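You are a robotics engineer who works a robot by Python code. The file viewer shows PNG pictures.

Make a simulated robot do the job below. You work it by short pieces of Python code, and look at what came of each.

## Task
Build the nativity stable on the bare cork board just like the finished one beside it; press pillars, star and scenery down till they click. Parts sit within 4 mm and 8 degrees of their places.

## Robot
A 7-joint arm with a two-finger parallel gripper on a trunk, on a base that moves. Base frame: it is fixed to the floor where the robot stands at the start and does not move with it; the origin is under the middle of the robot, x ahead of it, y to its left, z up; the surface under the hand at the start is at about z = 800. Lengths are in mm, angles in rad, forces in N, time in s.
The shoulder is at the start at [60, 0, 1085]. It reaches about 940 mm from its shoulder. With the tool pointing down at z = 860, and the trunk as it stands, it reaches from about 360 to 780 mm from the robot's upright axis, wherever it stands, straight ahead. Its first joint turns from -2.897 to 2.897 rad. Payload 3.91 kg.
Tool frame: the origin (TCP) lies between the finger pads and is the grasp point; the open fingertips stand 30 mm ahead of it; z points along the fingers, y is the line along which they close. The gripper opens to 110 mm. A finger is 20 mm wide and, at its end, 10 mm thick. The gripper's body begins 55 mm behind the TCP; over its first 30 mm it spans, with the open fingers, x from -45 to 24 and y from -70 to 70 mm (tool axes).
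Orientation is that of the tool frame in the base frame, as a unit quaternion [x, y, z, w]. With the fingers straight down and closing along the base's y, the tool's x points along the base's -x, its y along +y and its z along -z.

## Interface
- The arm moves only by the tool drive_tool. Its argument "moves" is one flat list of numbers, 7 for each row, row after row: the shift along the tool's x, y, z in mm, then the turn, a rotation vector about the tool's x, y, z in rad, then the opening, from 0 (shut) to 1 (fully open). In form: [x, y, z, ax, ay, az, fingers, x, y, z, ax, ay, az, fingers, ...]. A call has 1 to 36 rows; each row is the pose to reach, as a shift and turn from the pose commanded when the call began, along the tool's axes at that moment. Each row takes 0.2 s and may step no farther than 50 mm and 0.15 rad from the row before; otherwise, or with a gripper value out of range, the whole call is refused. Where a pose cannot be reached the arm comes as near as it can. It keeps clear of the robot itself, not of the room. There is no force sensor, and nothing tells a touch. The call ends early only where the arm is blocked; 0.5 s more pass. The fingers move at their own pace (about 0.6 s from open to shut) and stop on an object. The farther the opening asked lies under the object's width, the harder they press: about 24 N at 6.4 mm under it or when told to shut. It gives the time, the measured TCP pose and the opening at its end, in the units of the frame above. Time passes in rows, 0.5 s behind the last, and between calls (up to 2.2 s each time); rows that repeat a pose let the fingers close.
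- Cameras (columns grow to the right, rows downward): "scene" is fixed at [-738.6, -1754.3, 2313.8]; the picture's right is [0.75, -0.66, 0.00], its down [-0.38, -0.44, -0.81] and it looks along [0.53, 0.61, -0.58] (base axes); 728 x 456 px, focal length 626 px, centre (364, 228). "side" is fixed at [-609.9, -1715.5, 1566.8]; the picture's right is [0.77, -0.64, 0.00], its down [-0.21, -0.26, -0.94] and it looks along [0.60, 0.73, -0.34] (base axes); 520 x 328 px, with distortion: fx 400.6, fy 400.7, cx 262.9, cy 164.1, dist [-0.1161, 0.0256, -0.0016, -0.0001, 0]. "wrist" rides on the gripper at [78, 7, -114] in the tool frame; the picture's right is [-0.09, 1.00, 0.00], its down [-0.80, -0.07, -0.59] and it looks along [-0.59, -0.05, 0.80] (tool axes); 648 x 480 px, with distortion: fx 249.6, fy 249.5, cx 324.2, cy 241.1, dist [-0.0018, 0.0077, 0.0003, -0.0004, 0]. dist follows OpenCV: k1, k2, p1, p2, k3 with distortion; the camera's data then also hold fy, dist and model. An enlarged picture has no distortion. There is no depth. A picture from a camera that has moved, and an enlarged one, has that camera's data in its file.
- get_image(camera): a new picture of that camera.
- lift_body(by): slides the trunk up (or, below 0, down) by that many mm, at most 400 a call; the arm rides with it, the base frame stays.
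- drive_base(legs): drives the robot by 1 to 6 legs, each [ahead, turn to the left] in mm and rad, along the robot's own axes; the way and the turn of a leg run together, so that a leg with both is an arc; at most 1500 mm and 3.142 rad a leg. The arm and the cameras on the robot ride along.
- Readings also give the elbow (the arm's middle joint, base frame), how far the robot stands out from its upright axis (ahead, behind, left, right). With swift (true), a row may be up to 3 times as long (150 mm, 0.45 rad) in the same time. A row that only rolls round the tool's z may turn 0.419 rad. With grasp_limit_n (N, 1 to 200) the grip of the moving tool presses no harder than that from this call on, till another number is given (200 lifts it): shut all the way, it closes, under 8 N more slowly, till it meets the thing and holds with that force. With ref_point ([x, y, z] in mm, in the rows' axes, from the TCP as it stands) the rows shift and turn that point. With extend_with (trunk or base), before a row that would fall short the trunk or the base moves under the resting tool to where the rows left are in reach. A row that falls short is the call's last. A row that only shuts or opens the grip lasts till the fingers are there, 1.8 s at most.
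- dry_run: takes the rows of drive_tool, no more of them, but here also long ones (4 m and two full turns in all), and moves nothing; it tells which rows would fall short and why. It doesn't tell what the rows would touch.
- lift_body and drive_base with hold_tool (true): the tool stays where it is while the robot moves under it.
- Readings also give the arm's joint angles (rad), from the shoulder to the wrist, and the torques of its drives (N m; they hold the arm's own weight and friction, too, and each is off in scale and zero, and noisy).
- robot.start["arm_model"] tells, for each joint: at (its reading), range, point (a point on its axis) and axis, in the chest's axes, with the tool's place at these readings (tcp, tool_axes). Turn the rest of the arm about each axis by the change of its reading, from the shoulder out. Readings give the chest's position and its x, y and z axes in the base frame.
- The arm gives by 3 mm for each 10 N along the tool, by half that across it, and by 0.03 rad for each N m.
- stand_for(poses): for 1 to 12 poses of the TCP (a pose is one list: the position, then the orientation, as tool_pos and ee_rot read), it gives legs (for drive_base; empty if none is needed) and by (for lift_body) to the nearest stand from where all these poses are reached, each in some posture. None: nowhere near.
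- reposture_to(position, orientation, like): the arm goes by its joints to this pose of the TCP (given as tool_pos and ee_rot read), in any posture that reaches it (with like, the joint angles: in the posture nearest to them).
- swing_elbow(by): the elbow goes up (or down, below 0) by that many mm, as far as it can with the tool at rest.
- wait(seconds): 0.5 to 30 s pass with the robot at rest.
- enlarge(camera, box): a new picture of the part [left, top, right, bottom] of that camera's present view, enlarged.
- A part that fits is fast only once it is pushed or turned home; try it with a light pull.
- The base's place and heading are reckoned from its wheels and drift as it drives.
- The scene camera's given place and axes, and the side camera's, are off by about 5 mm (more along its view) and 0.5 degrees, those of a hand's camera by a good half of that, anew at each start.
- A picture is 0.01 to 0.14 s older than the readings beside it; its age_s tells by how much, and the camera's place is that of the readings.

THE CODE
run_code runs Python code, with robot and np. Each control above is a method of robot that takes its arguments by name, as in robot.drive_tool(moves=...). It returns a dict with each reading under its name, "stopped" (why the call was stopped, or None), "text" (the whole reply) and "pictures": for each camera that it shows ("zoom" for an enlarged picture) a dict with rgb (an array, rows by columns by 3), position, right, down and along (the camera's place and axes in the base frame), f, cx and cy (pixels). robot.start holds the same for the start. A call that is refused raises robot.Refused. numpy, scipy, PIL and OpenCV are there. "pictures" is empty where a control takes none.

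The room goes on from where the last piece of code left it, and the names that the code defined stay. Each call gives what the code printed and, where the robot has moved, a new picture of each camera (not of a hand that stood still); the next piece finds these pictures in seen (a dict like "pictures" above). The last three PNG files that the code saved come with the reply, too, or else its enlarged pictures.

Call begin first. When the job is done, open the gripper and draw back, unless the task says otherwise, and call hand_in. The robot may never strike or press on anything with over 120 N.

Request:
begin()

```text
The code runs in /workdir/runs/start0.
t: 0.0
tool_pos: [463.4, 119.5, 1095.1]
ee_rot: [0.0, 1.0, 0.0, 0.0]
opening: 109.9
joint angles: [-0.391, 0.178, -0.115, 1.951, 0.024, 1.014, 0.264]
joint torques: [0.61, -9.89, -0.09, -10.24, 0.02, -0.07, -0.08]
elbow: [159.9, 36.8, 1453.0]
trunk travel left (down, up): [-530.0, 80.0]
robot x, y, heading: [2.6, 3.9, -0.002]
stands out: [516.0, 250.0, 258.0, 258.0]
chest position: [0.3, -0.3, 1084.1]
chest axes: [[1.0, 0.0, 0.0], [0.0, 1.0, -0.0001], [0.0, 0.0001, 1.0]]
at 0 s; pictures: scene, wrist, side
```

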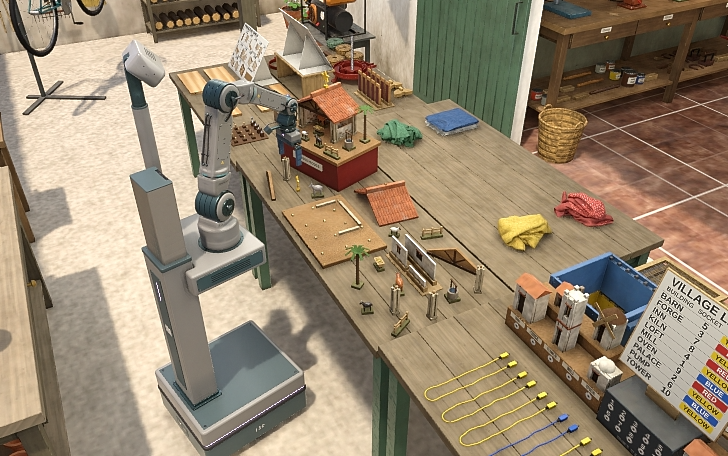

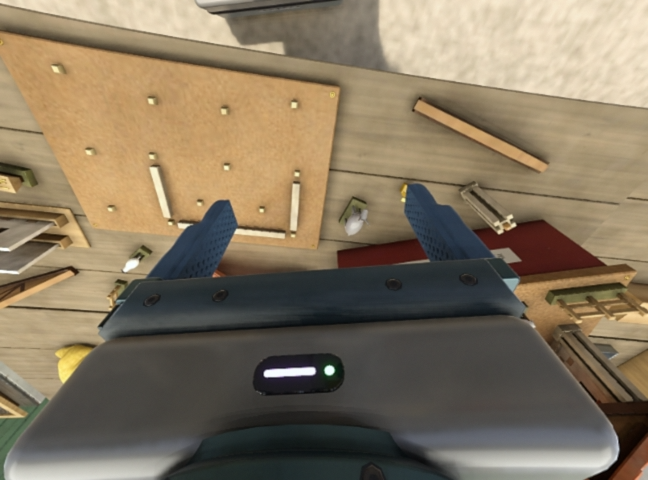

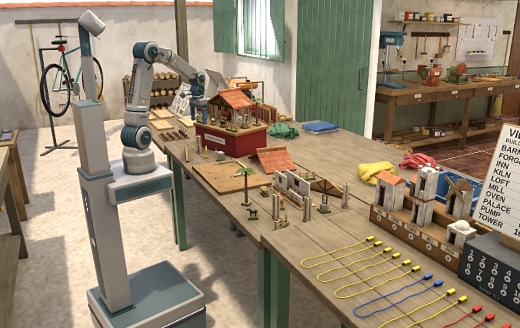

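```python
from PIL import Image
import json
print(robot.start.keys())
print(robot.start['arm_model'])
def save(p,name):
    Image.fromarray(p['rgb']).save(name)
r=robot.enlarge(camera='scene',box=[280,60,400,200]); 
print(r['pictures'].keys()); z=r['pictures']['zoom']; print({k:v for k,v in z.items() if k!='rgb'}, z['rgb'].shape)
save(z,'a.png')
r=robot.enlarge(camera='scene',box=[340,170,500,345]); save(r['pictures']['zoom'],'b.png')
r=robot.enlarge(camera='scene',box=[250,140,400,280]); save(r['pictures']['zoom'],'c.png')
```

```text
dict_keys(['stopped', 'text', 't', 'tool_pos', 'ee_rot', 'opening', 'joint angles', 'joint torques', 'elbow', 'trunk travel left (down, up)', 'robot x, y, heading', 'stands out', 'chest position', 'chest axes', 'pictures', 'arm_model'])
{'at': [-0.3906, 0.1782, -0.11554, 1.95128, 0.02426, 1.01334, 0.26407], 'range': [[-2.86234, 2.86234], [-1.46608, 2.05949], [-2.56563, 2.56563], [0.03491, 2.56563], [-2.86234, 2.86234], [-2.00713, 2.00713], [-3.00197, 3.00197]], 'point': [[60.0, -0.1, -159.9], [60.0, -0.1, 0.1], [78.6, 7.6, 112.3], [158.0, 35.5, 367.4], [268.9, 66.4, 340.2], [463.8, 119.2, 214.4], [463.8, 119.2, 144.4]], 'axis': [[0.0, 0.0001, -1.0], [-0.3808, 0.9247, 0.0001], [0.1638, 0.0674, 0.9842], [-0.2733, 0.9617, -0.0203], [0.8193, 0.2216, -0.5289], [-0.261, 0.9653, 0.0002], [0.0, 0.0003, -1.0]], 'slides': [False, False, False, False, False, False, False], 'tcp': [463.8, 119.2, 9.4], 'tool_axes': [[-1.0, 0.0, 0.0], [0.0, 1.0, 0.0003], [0.0, 0.0003, -1.0]]}
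dict_keys(['zoom'])
{'position': array([ -738.6, -1754.3,  2313.8]), 'right': array([ 0.7544, -0.6564,  0.    ]), 'down': array([-0.3819, -0.439 , -0.8133]), 'along': array([ 0.5338,  0.6136, -0.5819]), 'f': 2040.4, 'cx': 442.2, 'cy': 547.2, 'age_s': 0.074} (456, 728, 3)
at 0 s; pictures: a.png, b.png, c.png
```

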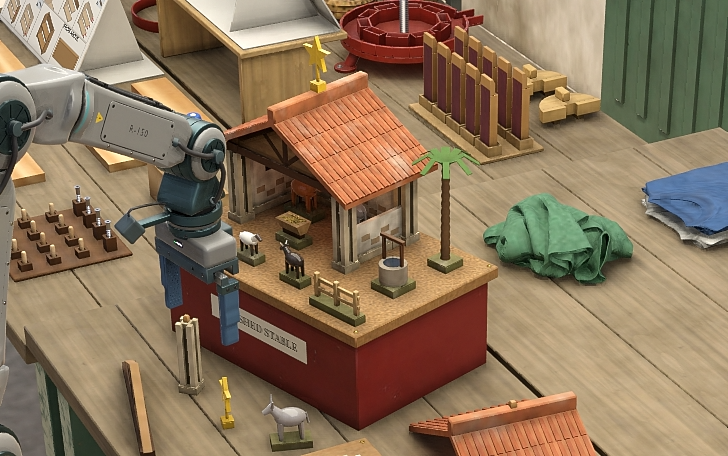

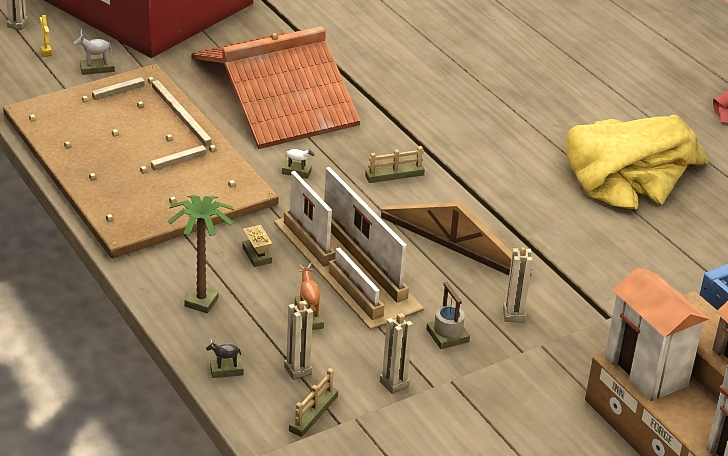

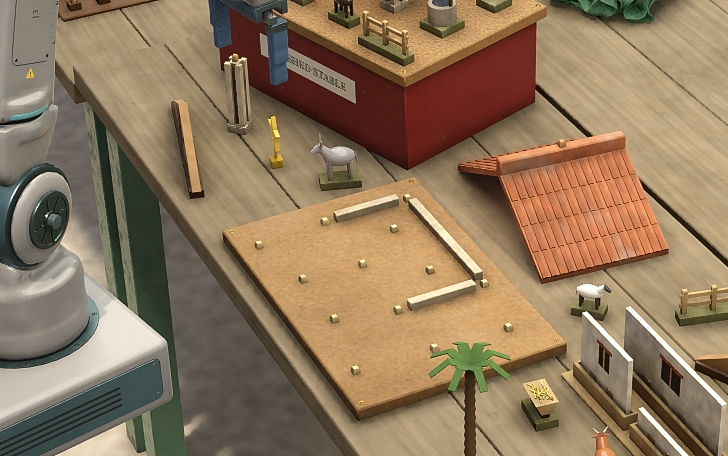

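```python
def zoom(cam,box,name=None):
    r=robot.enlarge(camera=cam,box=[float(b) for b in box]); z=r['pictures']['zoom']
    if name: save(z,name)
    return z
z1=zoom('scene',[290,65,390,128],'a.png')
z2=zoom('scene',[290,115,390,178],'b.png')
z3=zoom('side',[190,70,275,135],'c.png')
print(z1['f'],z3['f'])
```

```text
4534.1 1991.9
at 0 s; pictures: a.png, b.png, c.png
```

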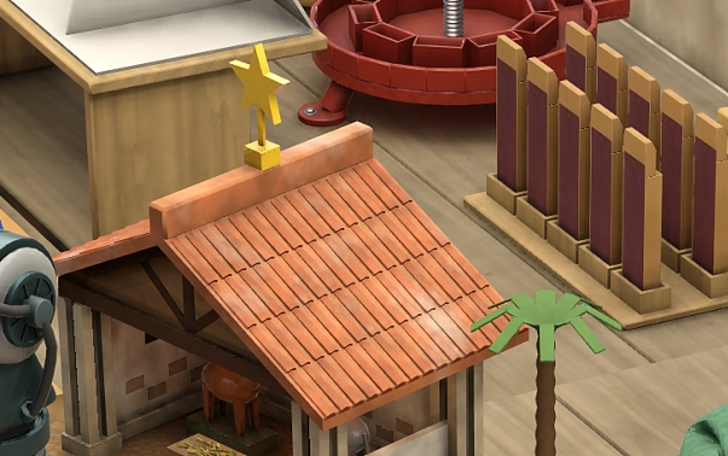

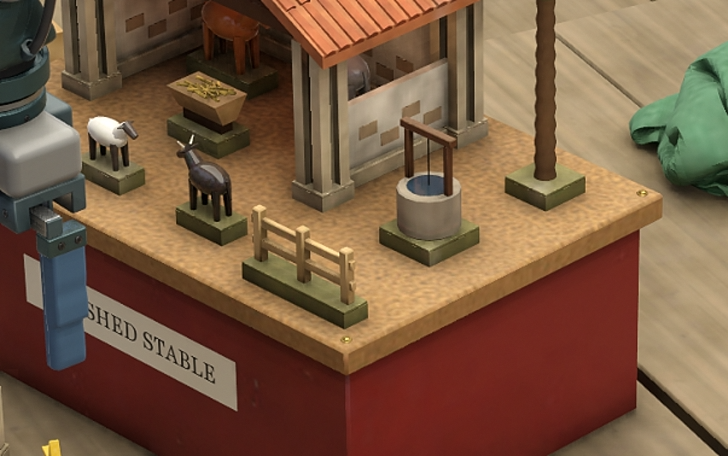

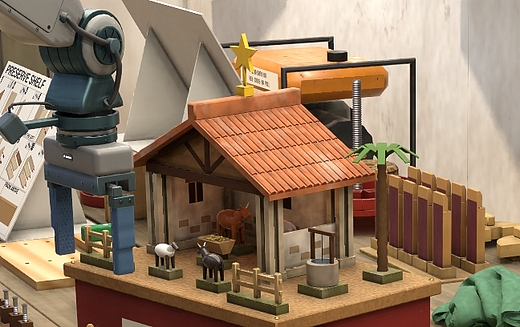

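```python
import cv2, pickle, time
from scipy.spatial.transform import Rotation as Rot
from scipy.optimize import least_squares
np.set_printoptions(precision=2,suppress=True,linewidth=150)
def ray(p,u,v):
    if 'dist' in p and p['dist'] is not None:
        K=np.array([[p['f'],0,p['cx']],[0,p.get('fy',p['f']),p['cy']],[0,0,1]])
        x,y=cv2.undistortPoints(np.array([[[u,v]]],float),K,np.array(p['dist'],float))[0,0]
    else:
        x=(u-p['cx'])/p['f']; y=(v-p['cy'])/p['f']
    d=x*np.array(p['right'])+y*np.array(p['down'])+np.array(p['along'])
    return np.array(p['position'],float), d/np.linalg.norm(d)
def onz(p,u,v,z):
    o,d=ray(p,u,v); return o+d*(z-o[2])/d[2]
def proj(p,X):
    X=np.atleast_2d(np.array(X,float))-np.array(p['position'])
    c=np.stack([X@np.array(p['right']),X@np.array(p['down']),X@np.array(p['along'])],1)
    if 'dist' in p and p['dist'] is not None:
        K=np.array([[p['f'],0,p['cx']],[0,p.get('fy',p['f']),p['cy']],[0,0,1]])
        return cv2.projectPoints(c,np.zeros(3),np.zeros(3),K,np.array(p['dist'],float))[0][:,0]
    return np.stack([p['cx']+p['f']*c[:,0]/c[:,2],p['cy']+p['f']*c[:,1]/c[:,2]],1)
def tri(obs):
    A=np.zeros((3,3));b=np.zeros(3)
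    for p,u,v in obs:
        o,d=ray(p,u,v); M=np.eye(3)-np.outer(d,d); A+=M; b+=M@o
    X=np.linalg.solve(A,b)
    return X,[np.round(proj(p,X)[0]-[u,v],1).tolist() for p,u,v in obs]
S=robot.start['pictures']
print({k:v for k,v in S['wrist'].items() if k!='rgb'})
sc=S['scene']; w=S['wrist']
for nm,(u,v) in dict(b1=(283,210),b2=(343,195),b3=(387,245),b4=(323,268),beam1=(268,171),beam2=(274,199),pil=(287,179),star=(298,190),donk=(318,196),roof1=(378,226),roof2=(417,215),palm=(357,285),goat=(367,312),fence=(400,329),p2=(395,311),p3=(432,316),p4=(478,291),well=(453,299),ox=(399,292),manger=(379,268),sheep=(394,236),f2=(432,236),g1=(427,251),g2=(477,273),box1=(338,191),box2=(378,170)).items():
    print(nm,onz(sc,u,v,800))
print(tri([(z1,260,45),(z3,243,35)]))
print(tri([(z2,347,352),(z3,268,318)]))
print(tri([(z2,662,197),(z3,441,283)]))
```

```text
{'position': array([ 387.1,  124.3, 1208.2]), 'right': array([ 0.09,  1.  , -0.  ]), 'down': array([ 0.8 , -0.07,  0.59]), 'along': array([ 0.59, -0.05, -0.8 ]), 'f': 249.6, 'cx': 324.2, 'cy': 241.1, 'fy': 249.5, 'dist': array([-0.  ,  0.01,  0.  , -0.  ,  0.  ]), 'model': 'radial', 'age_s': 0.016}
b1 [473.52 173.   800.  ]
b2 [745.92  95.59 800.  ]
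b3 [ 642.77 -306.64  800.  ]
b4 [ 360.11 -253.17  800.  ]
beam1 [611.39 493.47 800.  ]
beam2 [493.83 271.25 800.  ]
pil [636.93 373.89 800.  ]
star [618.63 262.14 800.  ]
donk [656.3  162.57 800.  ]
roof1 [ 703.54 -185.55  800.  ]
roof2 [ 883.8  -234.74  800.  ]
palm [ 393.72 -413.41  800.  ]
goat [ 326.59 -545.85  800.  ]
fence [ 355.99 -681.97  800.  ]
p2 [ 403.96 -606.44  800.  ]
p3 [ 483.57 -709.08  800.  ]
p4 [ 704.47 -727.94  800.  ]
well [ 603.66 -697.52  800.  ]
ox [ 483.68 -543.09  800.  ]
manger [ 521.19 -393.32  800.  ]
sheep [ 705.59 -280.7   800.  ]
f2 [ 822.56 -382.48  800.  ]
g1 [ 735.33 -439.2   800.  ]
g2 [ 780.23 -658.18  800.  ]
box1 [750.2  136.39 800.  ]
box2 [1012.54  156.88  800.  ]
(array([ 897.77,  421.32, 1238.01]), [[-32.0, 6.9], [15.5, -2.9]])
(array([714.56, 121.34, 956.39]), [[-34.5, 7.9], [17.6, -3.6]])
(array([1017.07,  168.95,  938.9 ]), [[-27.9, 4.5], [13.8, -2.2]])
at 0 s; pictures: none, as the robot has not moved
```

```python
np.set_printoptions(precision=3,suppress=True,linewidth=150)
print(robot.start['ee_rot'],robot.start['tool_pos'],w['right'],w['down'],w['along'],w['dist'])
R0=np.diag([-1.,1,-1])
def Rz(a): return Rot.from_euler('z',a,degrees=True).as_matrix()
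def Ry(a): return Rot.from_euler('y',a,degrees=True).as_matrix()
def Rx(a): return Rot.from_euler('x',a,degrees=True).as_matrix()
def ori(yaw=0,tilt=0,roll=0):
    # tilt>0: fingers lean toward the side the camera looks at (tool -x)
    return Rz(yaw)@Ry(-tilt)@Rx(roll)@R0
class St: pass
st=St()
def upd(r,reset=False):
    st.r=r; st.p=np.array(r['tool_pos'],float); st.R=Rot.from_quat(r['ee_rot']).as_matrix(); st.open=r['opening']; st.q=np.array(r['joint angles']); st.tau=np.array(r['joint torques'])
    if reset: st.cp=st.p.copy(); st.cR=st.R.copy()
upd(robot.start,True); st.g=1.0
def rows_for(wps,v=40,wv=0.13,cp=None,cR=None):
    cp=st.cp if cp is None else cp; cR=st.cR if cR is None else cR
    rows=[];p0,Ra=cp,cR
    for (p,R,g) in wps:
        p=np.array(p,float); rv=Rot.from_matrix(Ra.T@R).as_rotvec()
        n=max(1,int(np.ceil(np.linalg.norm(p-p0)/v-1e-6)),int(np.ceil(np.linalg.norm(rv)/wv-1e-6)))
        for i in range(1,n+1):
            rows.append((p0+(p-p0)*i/n,Ra@Rot.from_rotvec(rv*i/n).as_matrix(),g))
        p0,Ra=p,R
    return rows
def flat(rows):
    m=[]
    for p,R,g in rows:
        m+=list(st.cR.T@(p-st.cp))+list(Rot.from_matrix(st.cR.T@R).as_rotvec())+[g]
    return [float(x) for x in m]
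def run_rows(rows,**kw):
    while rows:
        ch=rows[:20] if np.linalg.norm(Rot.from_matrix(st.cR.T@rows[min(len(rows),36)-1][1]).as_rotvec())>2.6 else rows[:36]
        rows=rows[len(ch):]
        r=robot.drive_tool(moves=flat(ch),**kw)
        upd(r); st.cp,st.cR,st.g=ch[-1][0].copy(),ch[-1][1].copy(),ch[-1][2]
        if r['stopped']:
            print('STOPPED:',r['stopped'],'| at',st.p); upd(r,True); return False
    return True
def goto(p=None,R=None,g=None,v=40,wv=0.13,**kw):
    p=st.cp if p is None else np.array(p,float); R=st.cR if R is None else R; g=st.g if g is None else g
    return run_rows(rows_for([(p,R,g)],v,wv),**kw)
def dry(wps):
    r=robot.dry_run(moves=flat([(np.array(p,float),R,1.0) for p,R in wps])); print(r['text']); return r
def err():
    return st.p-st.cp, np.degrees(Rot.from_matrix(st.R@st.cR.T).as_rotvec())
def show():
    print('p',st.p,'err',*err(),'open',st.open,'q',st.q,'elbow',st.r['elbow'],'trunk',st.r['trunk travel left (down, up)'])
goto([463,-60,1150],ori(0,0)); show()
print(st.r['text'])
```

```text
[0.0, 1.0, 0.0, 0.0] [463.4, 119.5, 1095.1] [ 0.089  0.996 -0.002] [ 0.801 -0.07   0.595] [ 0.592 -0.054 -0.804] [-0.002  0.008  0.    -0.     0.   ]
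p [ 463.8  -60.  1148.7] err [ 0.8  0.  -1.3] [0.115 0.    0.   ] open 109.9 q [-0.115  0.094 -0.284  1.892  0.031  1.159 -0.182] elbow [132.0, -3.2, 1461.1] trunk [-530.0, 80.0]
t: 1.5
tool_pos: [463.8, -60.0, 1148.7]
ee_rot: [0.0, 1.0, 0.001, 0.0]
opening: 109.9
joint angles: [-0.115, 0.094, -0.284, 1.892, 0.031, 1.159, -0.182]
joint torques: [0.19, -8.39, 0.1, -10.2, 0.01, -0.17, -0.05]
elbow: [132.0, -3.2, 1461.1]
joints allow a turn about the tool's z of: [3.142, -2.793]
trunk travel left (down, up): [-530.0, 80.0]
robot x, y, heading: [2.6, 3.9, -0.002]
stands out: [510.0, 250.0, 258.0, 258.0]
chest position: [0.4, -0.2, 1084.1]
chest axes: [[1.0, -0.0001, -0.0001], [0.0001, 1.0, -0.0002], [0.0001, 0.0002, 1.0]]
at 2 s; pictures: scene, wrist, side
```

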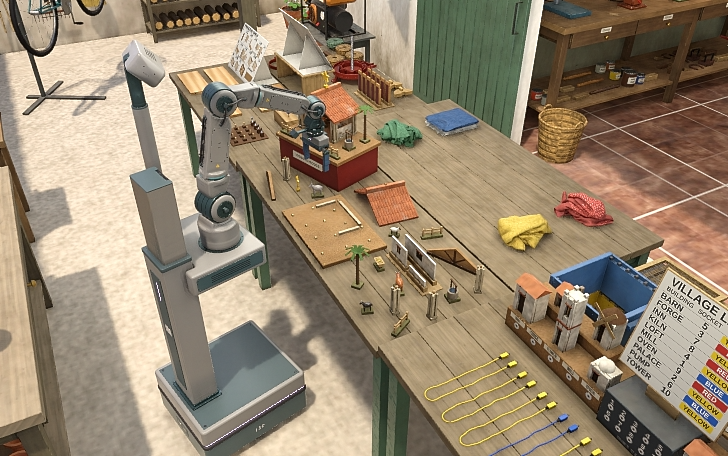

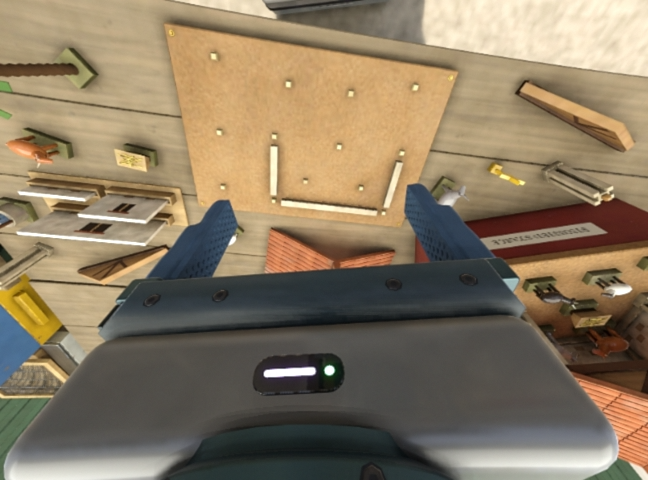

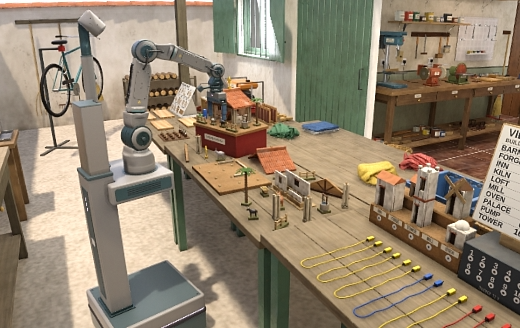

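```python
from PIL import ImageDraw
PICS={}
def mosaic(k=4,box=(0,0,648,360),cam='wrist',flip=True):
    W,H=(648,480) if cam=='wrist' else ((728,456) if cam=='scene' else (520,328))
    tw,th=W/k,H/k
    nx=int(np.ceil((box[2]-box[0])/tw-1e-6)); ny=int(np.ceil((box[3]-box[1])/th-1e-6))
    tiles=[]
    for j in range(ny):
        for i in range(nx):
            x0=min(box[0]+i*tw,W-tw); y0=min(box[1]+j*th,H-th)
            tiles.append(zoom(cam,[x0,y0,x0+tw,y0+th]))
    f=np.median([t['f'] for t in tiles])
    ex=[]
    for t in tiles:
        s=f/t['f']; ex.append([(-t['cx'])*s,(-t['cy'])*s,(W-1-t['cx'])*s,(H-1-t['cy'])*s])
    ex=np.array(ex); x0,y0=ex[:,0].min(),ex[:,1].min(); x1,y1=ex[:,2].max(),ex[:,3].max()
    Wm,Hm=int(x1-x0)+1,int(y1-y0)+1
    img=np.zeros((Hm,Wm,3),np.uint8)
    for t in tiles:
        s=f/t['f']; M=np.array([[s,0,-t['cx']*s-x0],[0,s,-t['cy']*s-y0]])
        a=cv2.warpAffine(t['rgb'],M,(Wm,Hm),flags=cv2.INTER_CUBIC,borderMode=cv2.BORDER_REPLICATE)
        m=cv2.warpAffine(np.ones((H,W),np.uint8)*255,M,(Wm,Hm),flags=cv2.INTER_LINEAR)>0
        img[m]=a[m]
    t=tiles[0]
    p=dict(rgb=img,position=np.array(t['position']),right=np.array(t['right']),down=np.array(t['down']),along=np.array(t['along']),f=f,cx=-x0,cy=-y0,tp=st.p.copy(),tR=st.R.copy(),cp=st.cp.copy(),cR=st.cR.copy(),q=st.q.copy(),tiles=[(t['f'],t['cx'],t['cy']) for t in tiles],cam=cam)
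    if flip and cam=='wrist':
        p['rgb']=img[::-1,::-1].copy(); p['right']=-p['right']; p['down']=-p['down']; p['cx']=Wm-1-p['cx']; p['cy']=Hm-1-p['cy']; p['flip']=True
    return p
def snap(name,k=4,box=(0,0,648,360),out=None):
    p=mosaic(k,box); PICS[name]=p; pickle.dump(p,open(f'pic_{name}.pkl','wb'))
    if out: view(p,out)
    return p
def crop(p,box,s=1):
    x0,y0,x1,y1=[int(b) for b in box]
    M=np.array([[s,0,-x0*s],[0,s,-y0*s]],float)
    q=dict(p); 
    src=p['rgb'] if s>=1 else cv2.GaussianBlur(p['rgb'],(0,0),0.4/s)
    q['rgb']=cv2.warpAffine(src,M,(int((x1-x0)*s),int((y1-y0)*s)),flags=cv2.INTER_CUBIC)
    q['f']=p['f']*s; q['cx']=(p['cx']-x0)*s; q['cy']=(p['cy']-y0)*s
    return q
V={}
def view(p,out,box=None,W=1296):
    h,w=p['rgb'].shape[:2]
    if box is None: box=(0,0,w,h)
    q=crop(p,box,W/(box[2]-box[0])); V[out]=q; save(q,out+'.png'); return q
t0=time.time()
p=snap('b0',out='a'); print(time.time()-t0,p['rgb'].shape,p['tiles'])
print(p['position'],st.R.T@(p['position']-st.p), st.R.T@np.array([p['right'],p['down'],p['along']]).T)
print(seen['wrist']['position'],seen['wrist']['along'])
```

```text
28.955169677734375 (1439, 2569, 3) [(999.3, 1278.6, 955.5), (1000.1, 648.2, 964.0), (999.6, 0.5, 964.0), (999.3, -632.1, 956.5), (1002.6, 1288.0, 485.6), (999.6, 648.5, 485.5), (998.5, 0.5, 485.3), (1001.3, -639.6, 485.6), (1002.6, 1287.9, 4.7), (999.6, 648.5, 4.6), (998.5, 0.5, 4.9), (1001.9, -640.1, 4.7)]
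[ 386.2  -54.4 1261.4] [  77.6      5.825 -112.689] [[ 0.089  0.801 -0.592]
 [-0.996  0.071 -0.054]
 [-0.001  0.594  0.804]]
[ 386.2  -54.4 1261.4] [ 0.592 -0.052 -0.804]
at 2 s; pictures: a.png
```

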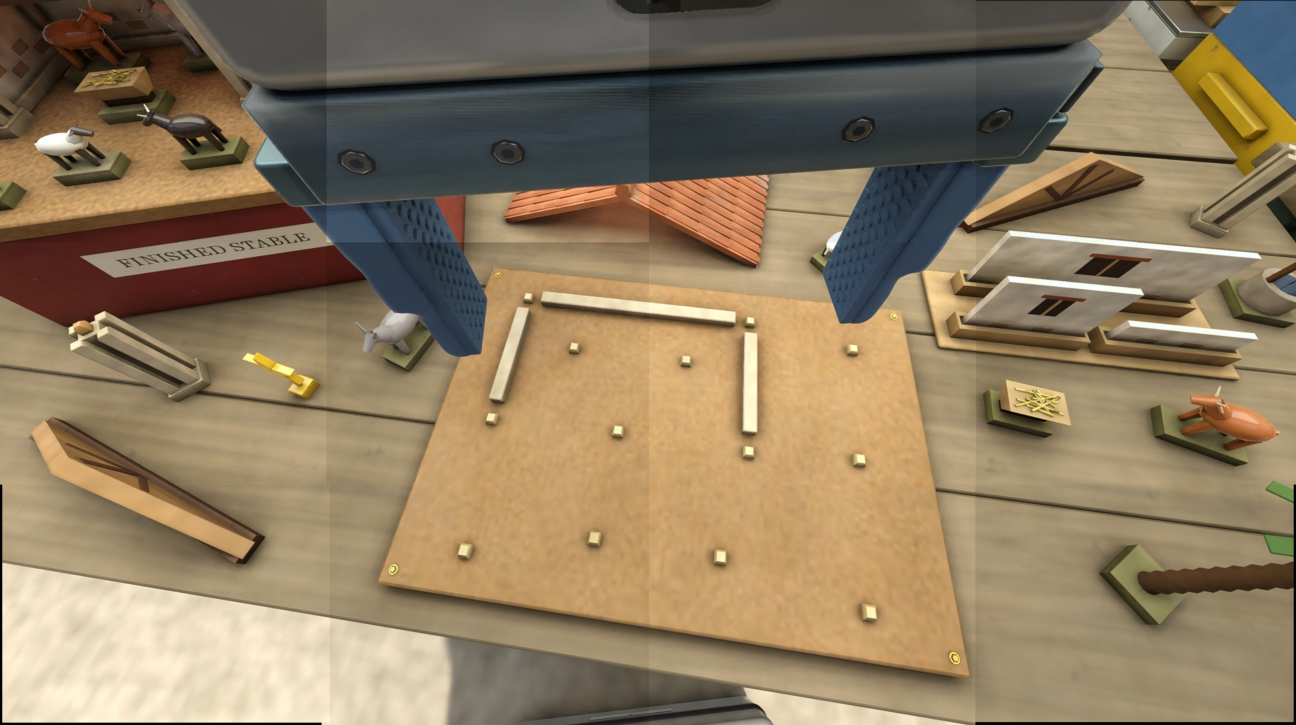

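```python
dry([([560,150,1170],ori(5,25)),([620,330,1120],ori(5,48))])
```

```text
every row is in reach
at 2 s; pictures: scene, wrist, side
```

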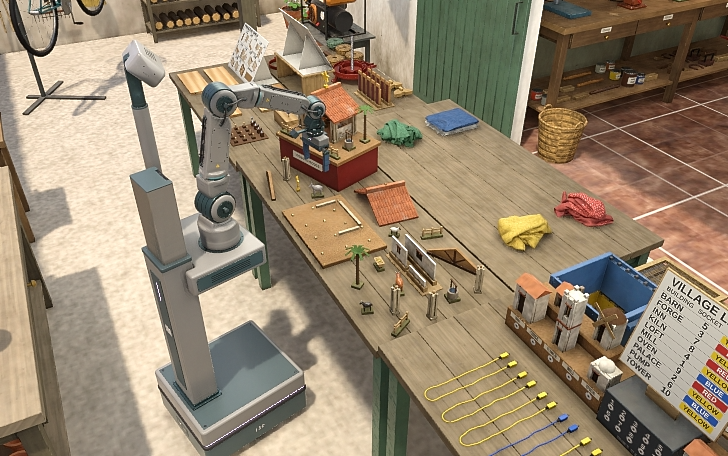

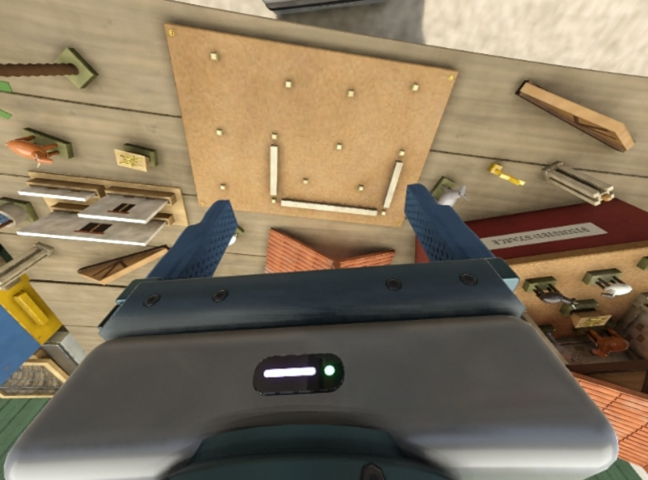

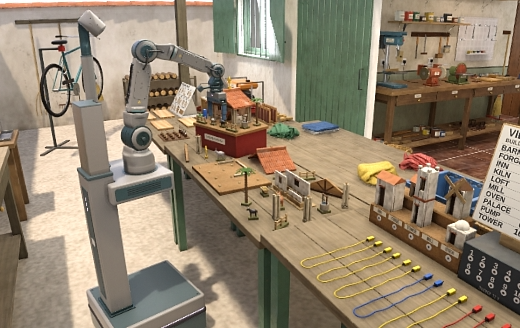

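```python
goto([560,150,1170],ori(5,25)); goto([620,330,1120],ori(5,55)); show()
p=snap('m0',k=4,box=(162,30,486,270),out='a')
```

```text
p [ 619.3  334.3 1118.7] err [-0.7  4.3 -1.3] [ 0.014  0.178 -0.078] open 109.9 q [-1.168  0.531 -0.651  1.747 -0.976  0.243  1.513] elbow [163.1, 192.3, 1395.0] trunk [-530.0, 80.0]
at 5 s; pictures: scene, wrist, side, a.png
```

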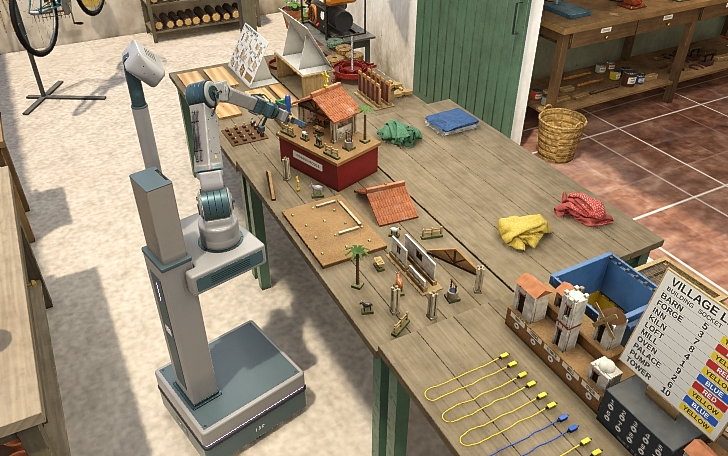

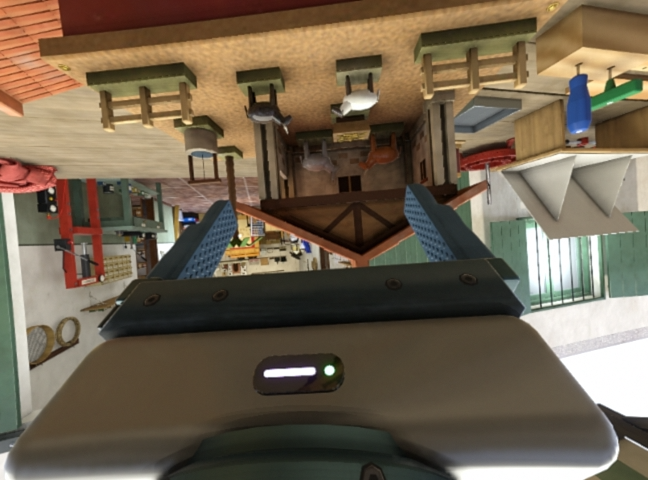

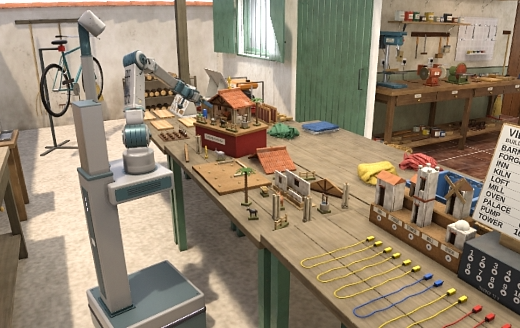

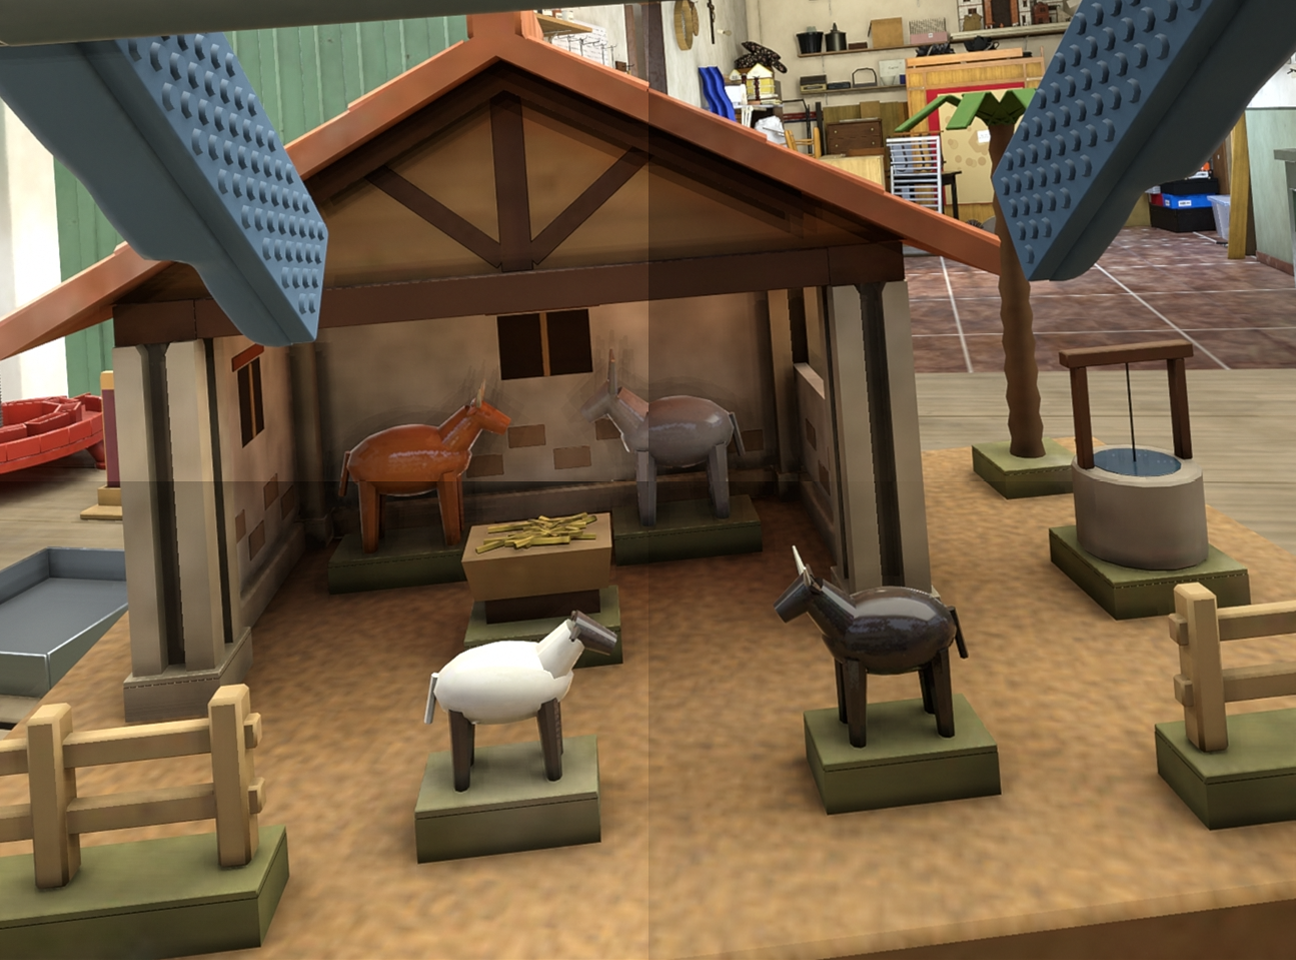

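```python
V['m0']=V['a']
p=snap('m0w',k=3,box=(0,0,648,320),out='a')
view(PICS['b0'],'b',box=(0,0,900,700))
```

```text
at 5 s; pictures: a.png, b.png
```

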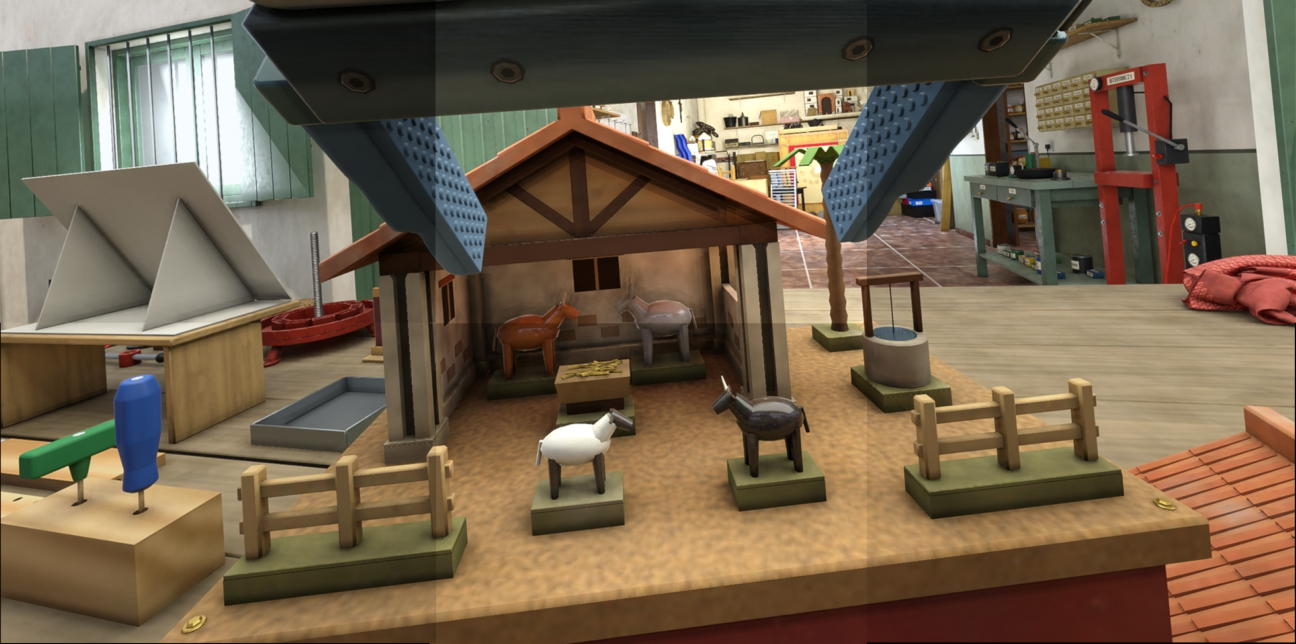

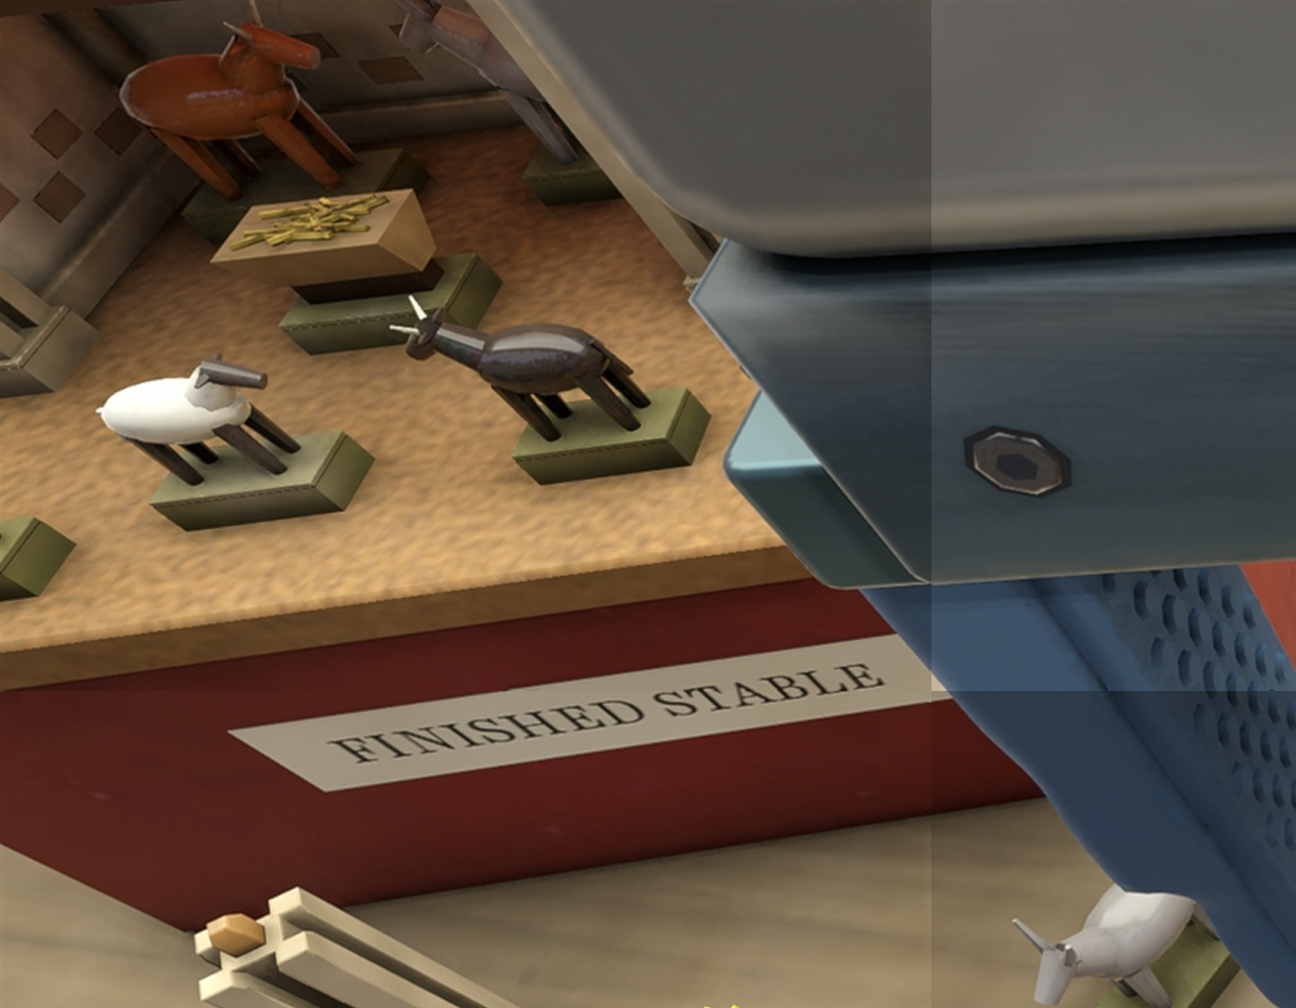

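```python
m0=V['m0']; b=V['b']
print(tri([(m0,827,812),(b,541,484)]))
print(tri([(m0,1000,794),(b,692,464)]))
print(tri([(m0,417,862),(b,188,530)]))
print(tri([(m0,601,841),(b,343,510)]))
print(tri([(m0,795,547),(b,412,298)]))
b0=view(PICS['b0'],'b0v')
for (u,v),(u2,v2) in [((393,569),(332,95)),((465,550),(294,104)),((595,538),(224,110)),((720,556),(152,100)),((870,611),(58,68)),((618,430),(226,167))]:
    print(tri([(b0,u,v),(w,u2,v2)]))
import os; os.remove('b0v.png')
```

```text
(array([719.214, 303.306, 956.929]), [[2.7, 10.1], [-3.4, -6.3]])
(array([723.505, 262.002, 956.654]), [[2.7, 7.8], [-2.4, -4.9]])
(array([710.457, 397.879, 956.036]), [[1.0, 11.8], [-5.0, -7.0]])
(array([713.421, 355.941, 956.922]), [[1.6, 10.3], [-3.9, -6.2]])
(array([ 734.519,  304.721, 1012.383]), [[2.7, 7.9], [-5.4, -6.5]])
(array([428.808, 130.551, 818.653]), [[0.1, -1.4], [-0.1, -0.8]])
(array([435.133,  78.034, 822.476]), [[0.0, -0.3], [-0.0, -0.2]])
(array([433.819, -18.694, 824.994]), [[-0.0, -0.1], [-0.0, -0.1]])
(array([ 413.944, -109.595,  827.136]), [[-0.0, 0.1], [0.0, 0.0]])
(array([ 372.406, -207.911,  825.902]), [[0.1, 0.6], [0.2, 0.3]])
(array([510.246, -40.147, 828.71 ]), [[-0.1, -0.7], [-0.1, -0.4]])
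at 5 s; pictures: none, as the robot has not moved
```

```python
goto([540,150,1170],ori(5,25)); 
CAMT=np.array([78.,7,-114])
def look_pose(target,dist,yaw,tilt=0,roll=0,ang=16):
    R=ori(yaw,tilt,roll); a=np.radians(ang)
    d=R@np.array([-np.sin(a),0,np.cos(a)])
    cam=np.array(target,float)-d*dist
    return cam-R@CAMT,R
BC=np.array([530,-60,817.])
cal=[(330,-15,0,0),(380,30,0,0),(380,-60,0,0),(400,-100,0,0),(360,-15,20,0),(360,-15,-20,0),(380,-15,0,18),(380,-15,0,-18),(380,75,0,0),(260,-15,0,0)]
for i,(d,y,t,ro) in enumerate(cal):
    P,R=look_pose(BC,d,y,t,ro); print(i,P)
```

```text
0 [ 515.67   -63.407 1020.216]
1 [ 510.341  -79.433 1068.279]
2 [ 510.567  -40.341 1068.279]
3 [ 528.707  -27.02  1087.505]
4 [ 432.256  -41.057 1027.799]
5 [ 585.582  -82.14  1042.321]
6 [ 482.349 -134.513 1053.818]
7 [ 522.543   15.495 1058.144]
8 [ 529.84   -87.643 1068.279]
9 [534.307 -68.401 952.928]
at 7 s; pictures: scene, wrist, side
```

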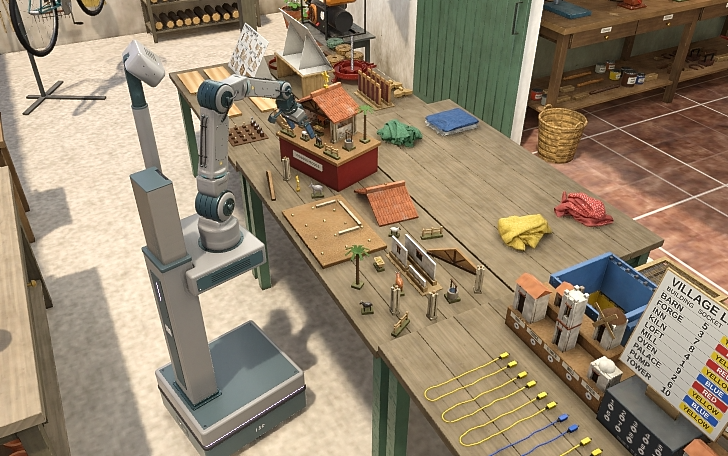

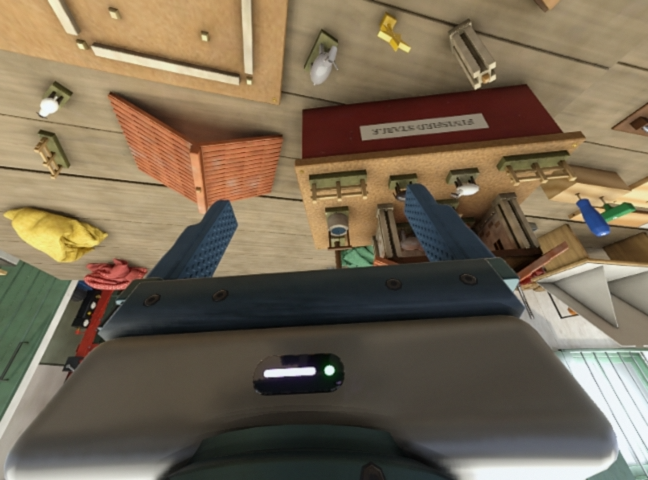

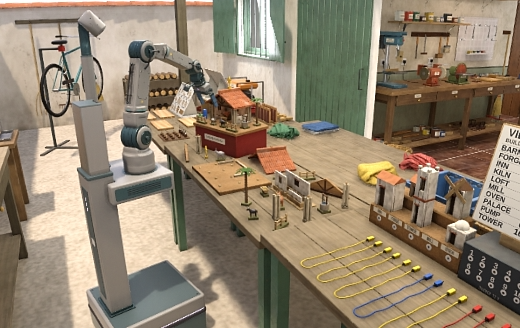

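```python
t0=time.time()
goto([520,-60,1120],ori(-15,0))
for i,(d,y,t,ro) in enumerate(cal):
    P,R=look_pose(BC,d,y,t,ro)
    ok=goto(P,R)
    if not ok: break
    upd(robot.wait(seconds=0.5))
    p=snap(f'c{i}',k=2,box=(0,0,648,240))
    print(i,*err(),st.R.T@(p['position']-st.p),st.r['trunk travel left (down, up)'])
print(time.time()-t0)
ims=[cv2.resize(PICS[f'c{i}']['rgb'],(648,240)) for i in range(10)]
Image.fromarray(np.vstack([np.hstack(ims[i:i+2]) for i in range(0,10,2)])).save('a.png')
```

```text
0 [ 1.43  -0.893 -1.216] [0.129 0.099 0.295] [  77.38     8.076 -113.113] [-530.0, 80.0]
1 [ 0.259  0.633 -1.479] [ 0.03  -0.111 -0.093] [  78.803    4.556 -113.355] [-530.0, 80.0]
2 [ 0.733  0.541 -1.579] [ 0.141 -0.214 -0.158] [  77.331    7.035 -112.749] [-530.0, 80.0]
3 [ 0.393  0.02  -2.005] [-0.162  0.014 -0.066] [  77.847    9.004 -115.218] [-530.0, 80.0]
4 [ 1.144 -0.543 -1.899] [-0.047  0.017  0.048] [  77.346    6.635 -114.135] [-530.0, 80.0]
5 [ 0.518  0.44  -0.621] [-0.05  0.11  0.07] [  77.752    5.716 -113.079] [-530.0, 80.0]
6 [ 2.651 -0.787 -1.618] [-0.127 -0.048 -0.025] [  77.962    5.962 -113.357] [-530.0, 80.0]
7 [ 0.857 -1.295 -2.044] [-0.129 -0.165 -0.097] [  78.457    6.955 -113.424] [-530.0, 80.0]
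8 [ 0.26   1.143 -0.079] [ 0.161 -0.021  0.137] [  79.337    4.665 -112.021] [-530.0, 80.0]
9 [-0.107 -1.099 -1.328] [ 0.227 -0.03  -0.061] [  77.182    7.66  -113.83 ] [-530.0, 80.0]
69.94216084480286
at 33 s; pictures: scene, wrist, side, a.png
```

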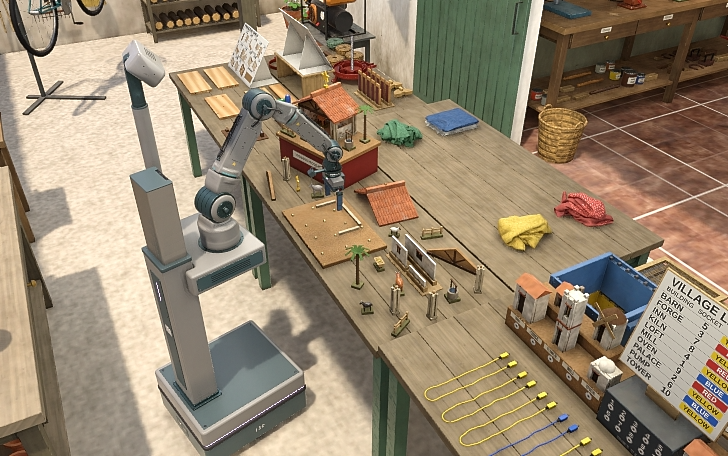

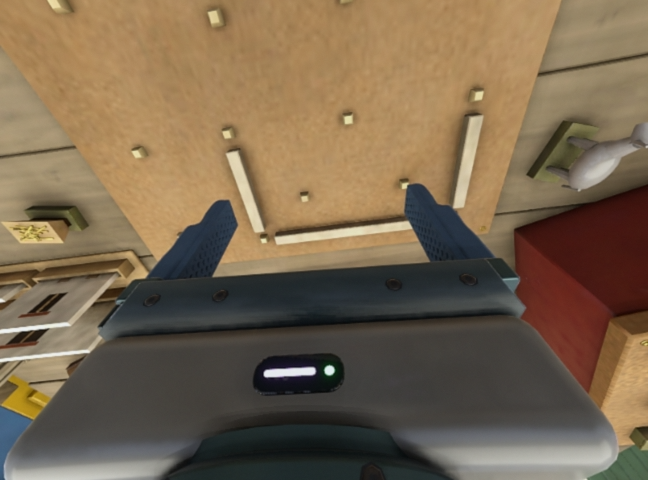

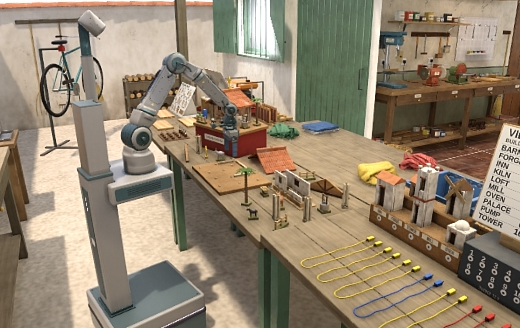

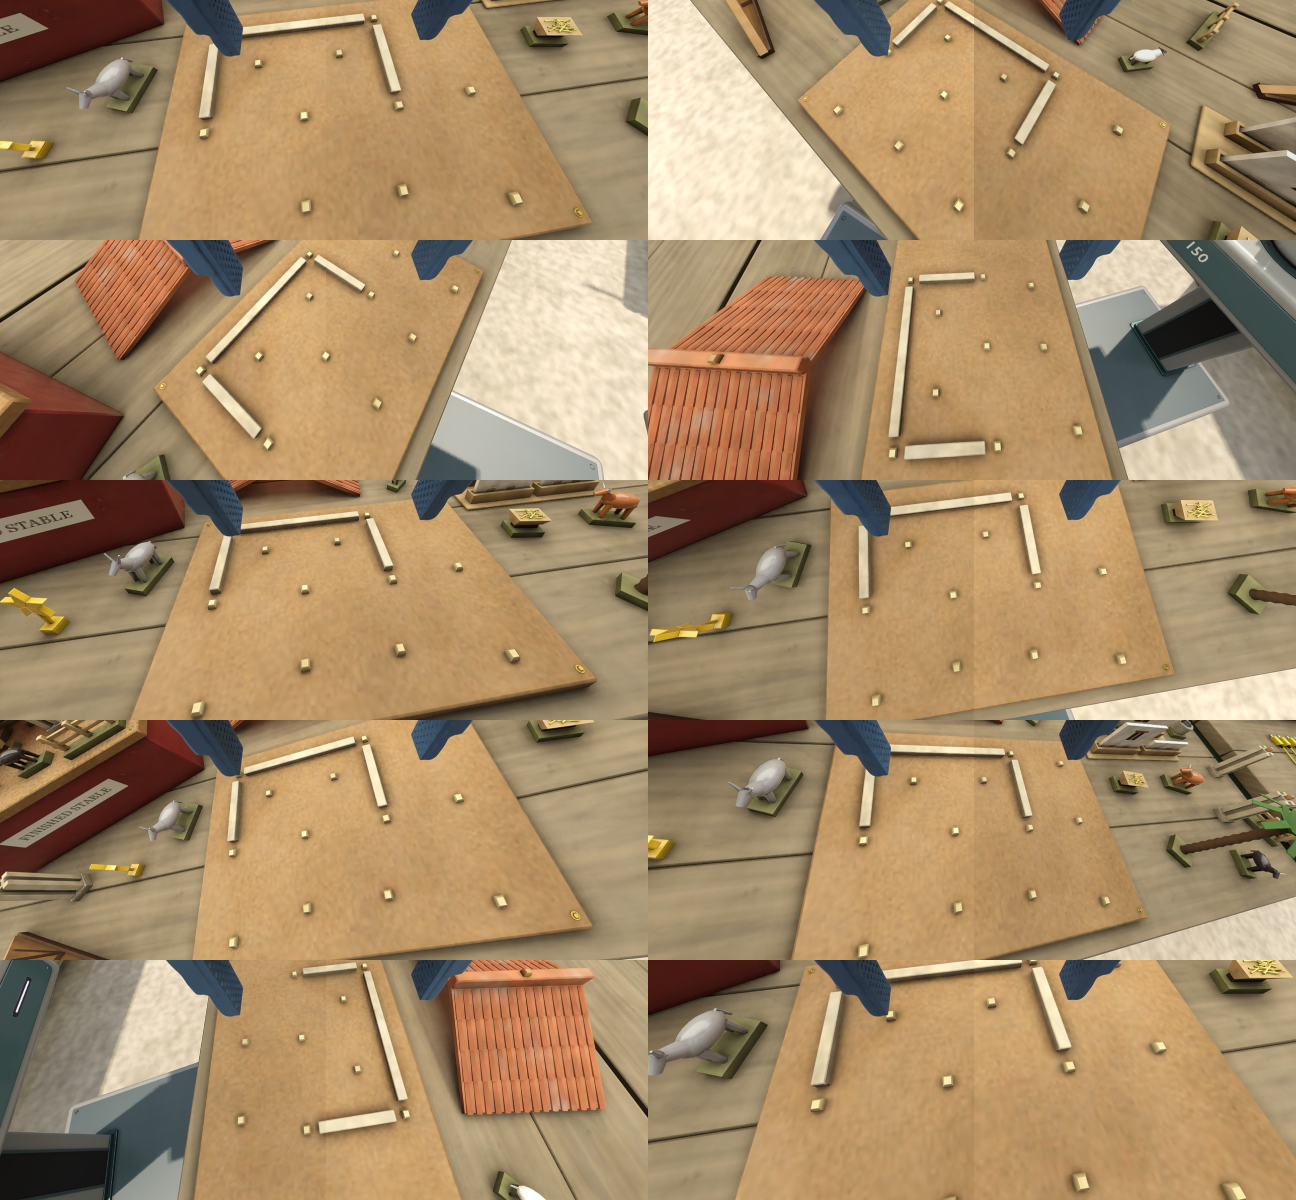

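```python
def ortho(p,z,c,size,res=0.5,yaw=0):
    # top view: up = +x (rotated by yaw), left = +y
    nx,ny=int(size[0]/res),int(size[1]/res)
    Rm=Rz(yaw)
    ex,ey=Rm[:,0],Rm[:,1]
    O=np.array([c[0],c[1],z])+ex*(nx-1)/2*res+ey*(ny-1)/2*res
    A=np.stack([-ey*res,-ex*res,O-p['position']],1)
    K=np.array([[p['f'],0,p['cx']],[0,p['f'],p['cy']],[0,0,1]])
    H=K@np.array([p['right'],p['down'],p['along']])@A
    im=cv2.warpPerspective(p['rgb'],H,(ny,nx),flags=cv2.INTER_CUBIC|cv2.WARP_INVERSE_MAP)
    return dict(rgb=im,H=H,O=O,ex=ex,ey=ey,res=res,z=z)
def o2w(o,u,v): return o['O']-o['ey']*u*o['res']-o['ex']*v*o['res']
def w2o(o,X): 
    X=np.atleast_2d(X)-o['O']; return np.stack([-X@o['ey'],-X@o['ex']],1)/o['res']
names=['b0']+[f'c{i}' for i in range(10)]
O_={n:ortho(PICS[n],817,(520,-60),(380,460)) for n in names}
Image.fromarray(np.hstack([O_['b0']['rgb'],O_['c3']['rgb']])).save('a.png')
def hp(im):
    g=im.astype(np.float32).mean(2); g=np.log(g+10)
    return cv2.GaussianBlur(g,(0,0),1.2)-cv2.GaussianBlur(g,(0,0),6)
Image.fromarray(np.clip(128+4000*np.hstack([hp(O_['b0']['rgb']),hp(O_['c3']['rgb'])]),0,255).astype(np.uint8)).save('b.png')
```

```text
at 33 s; pictures: a.png, b.png
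```

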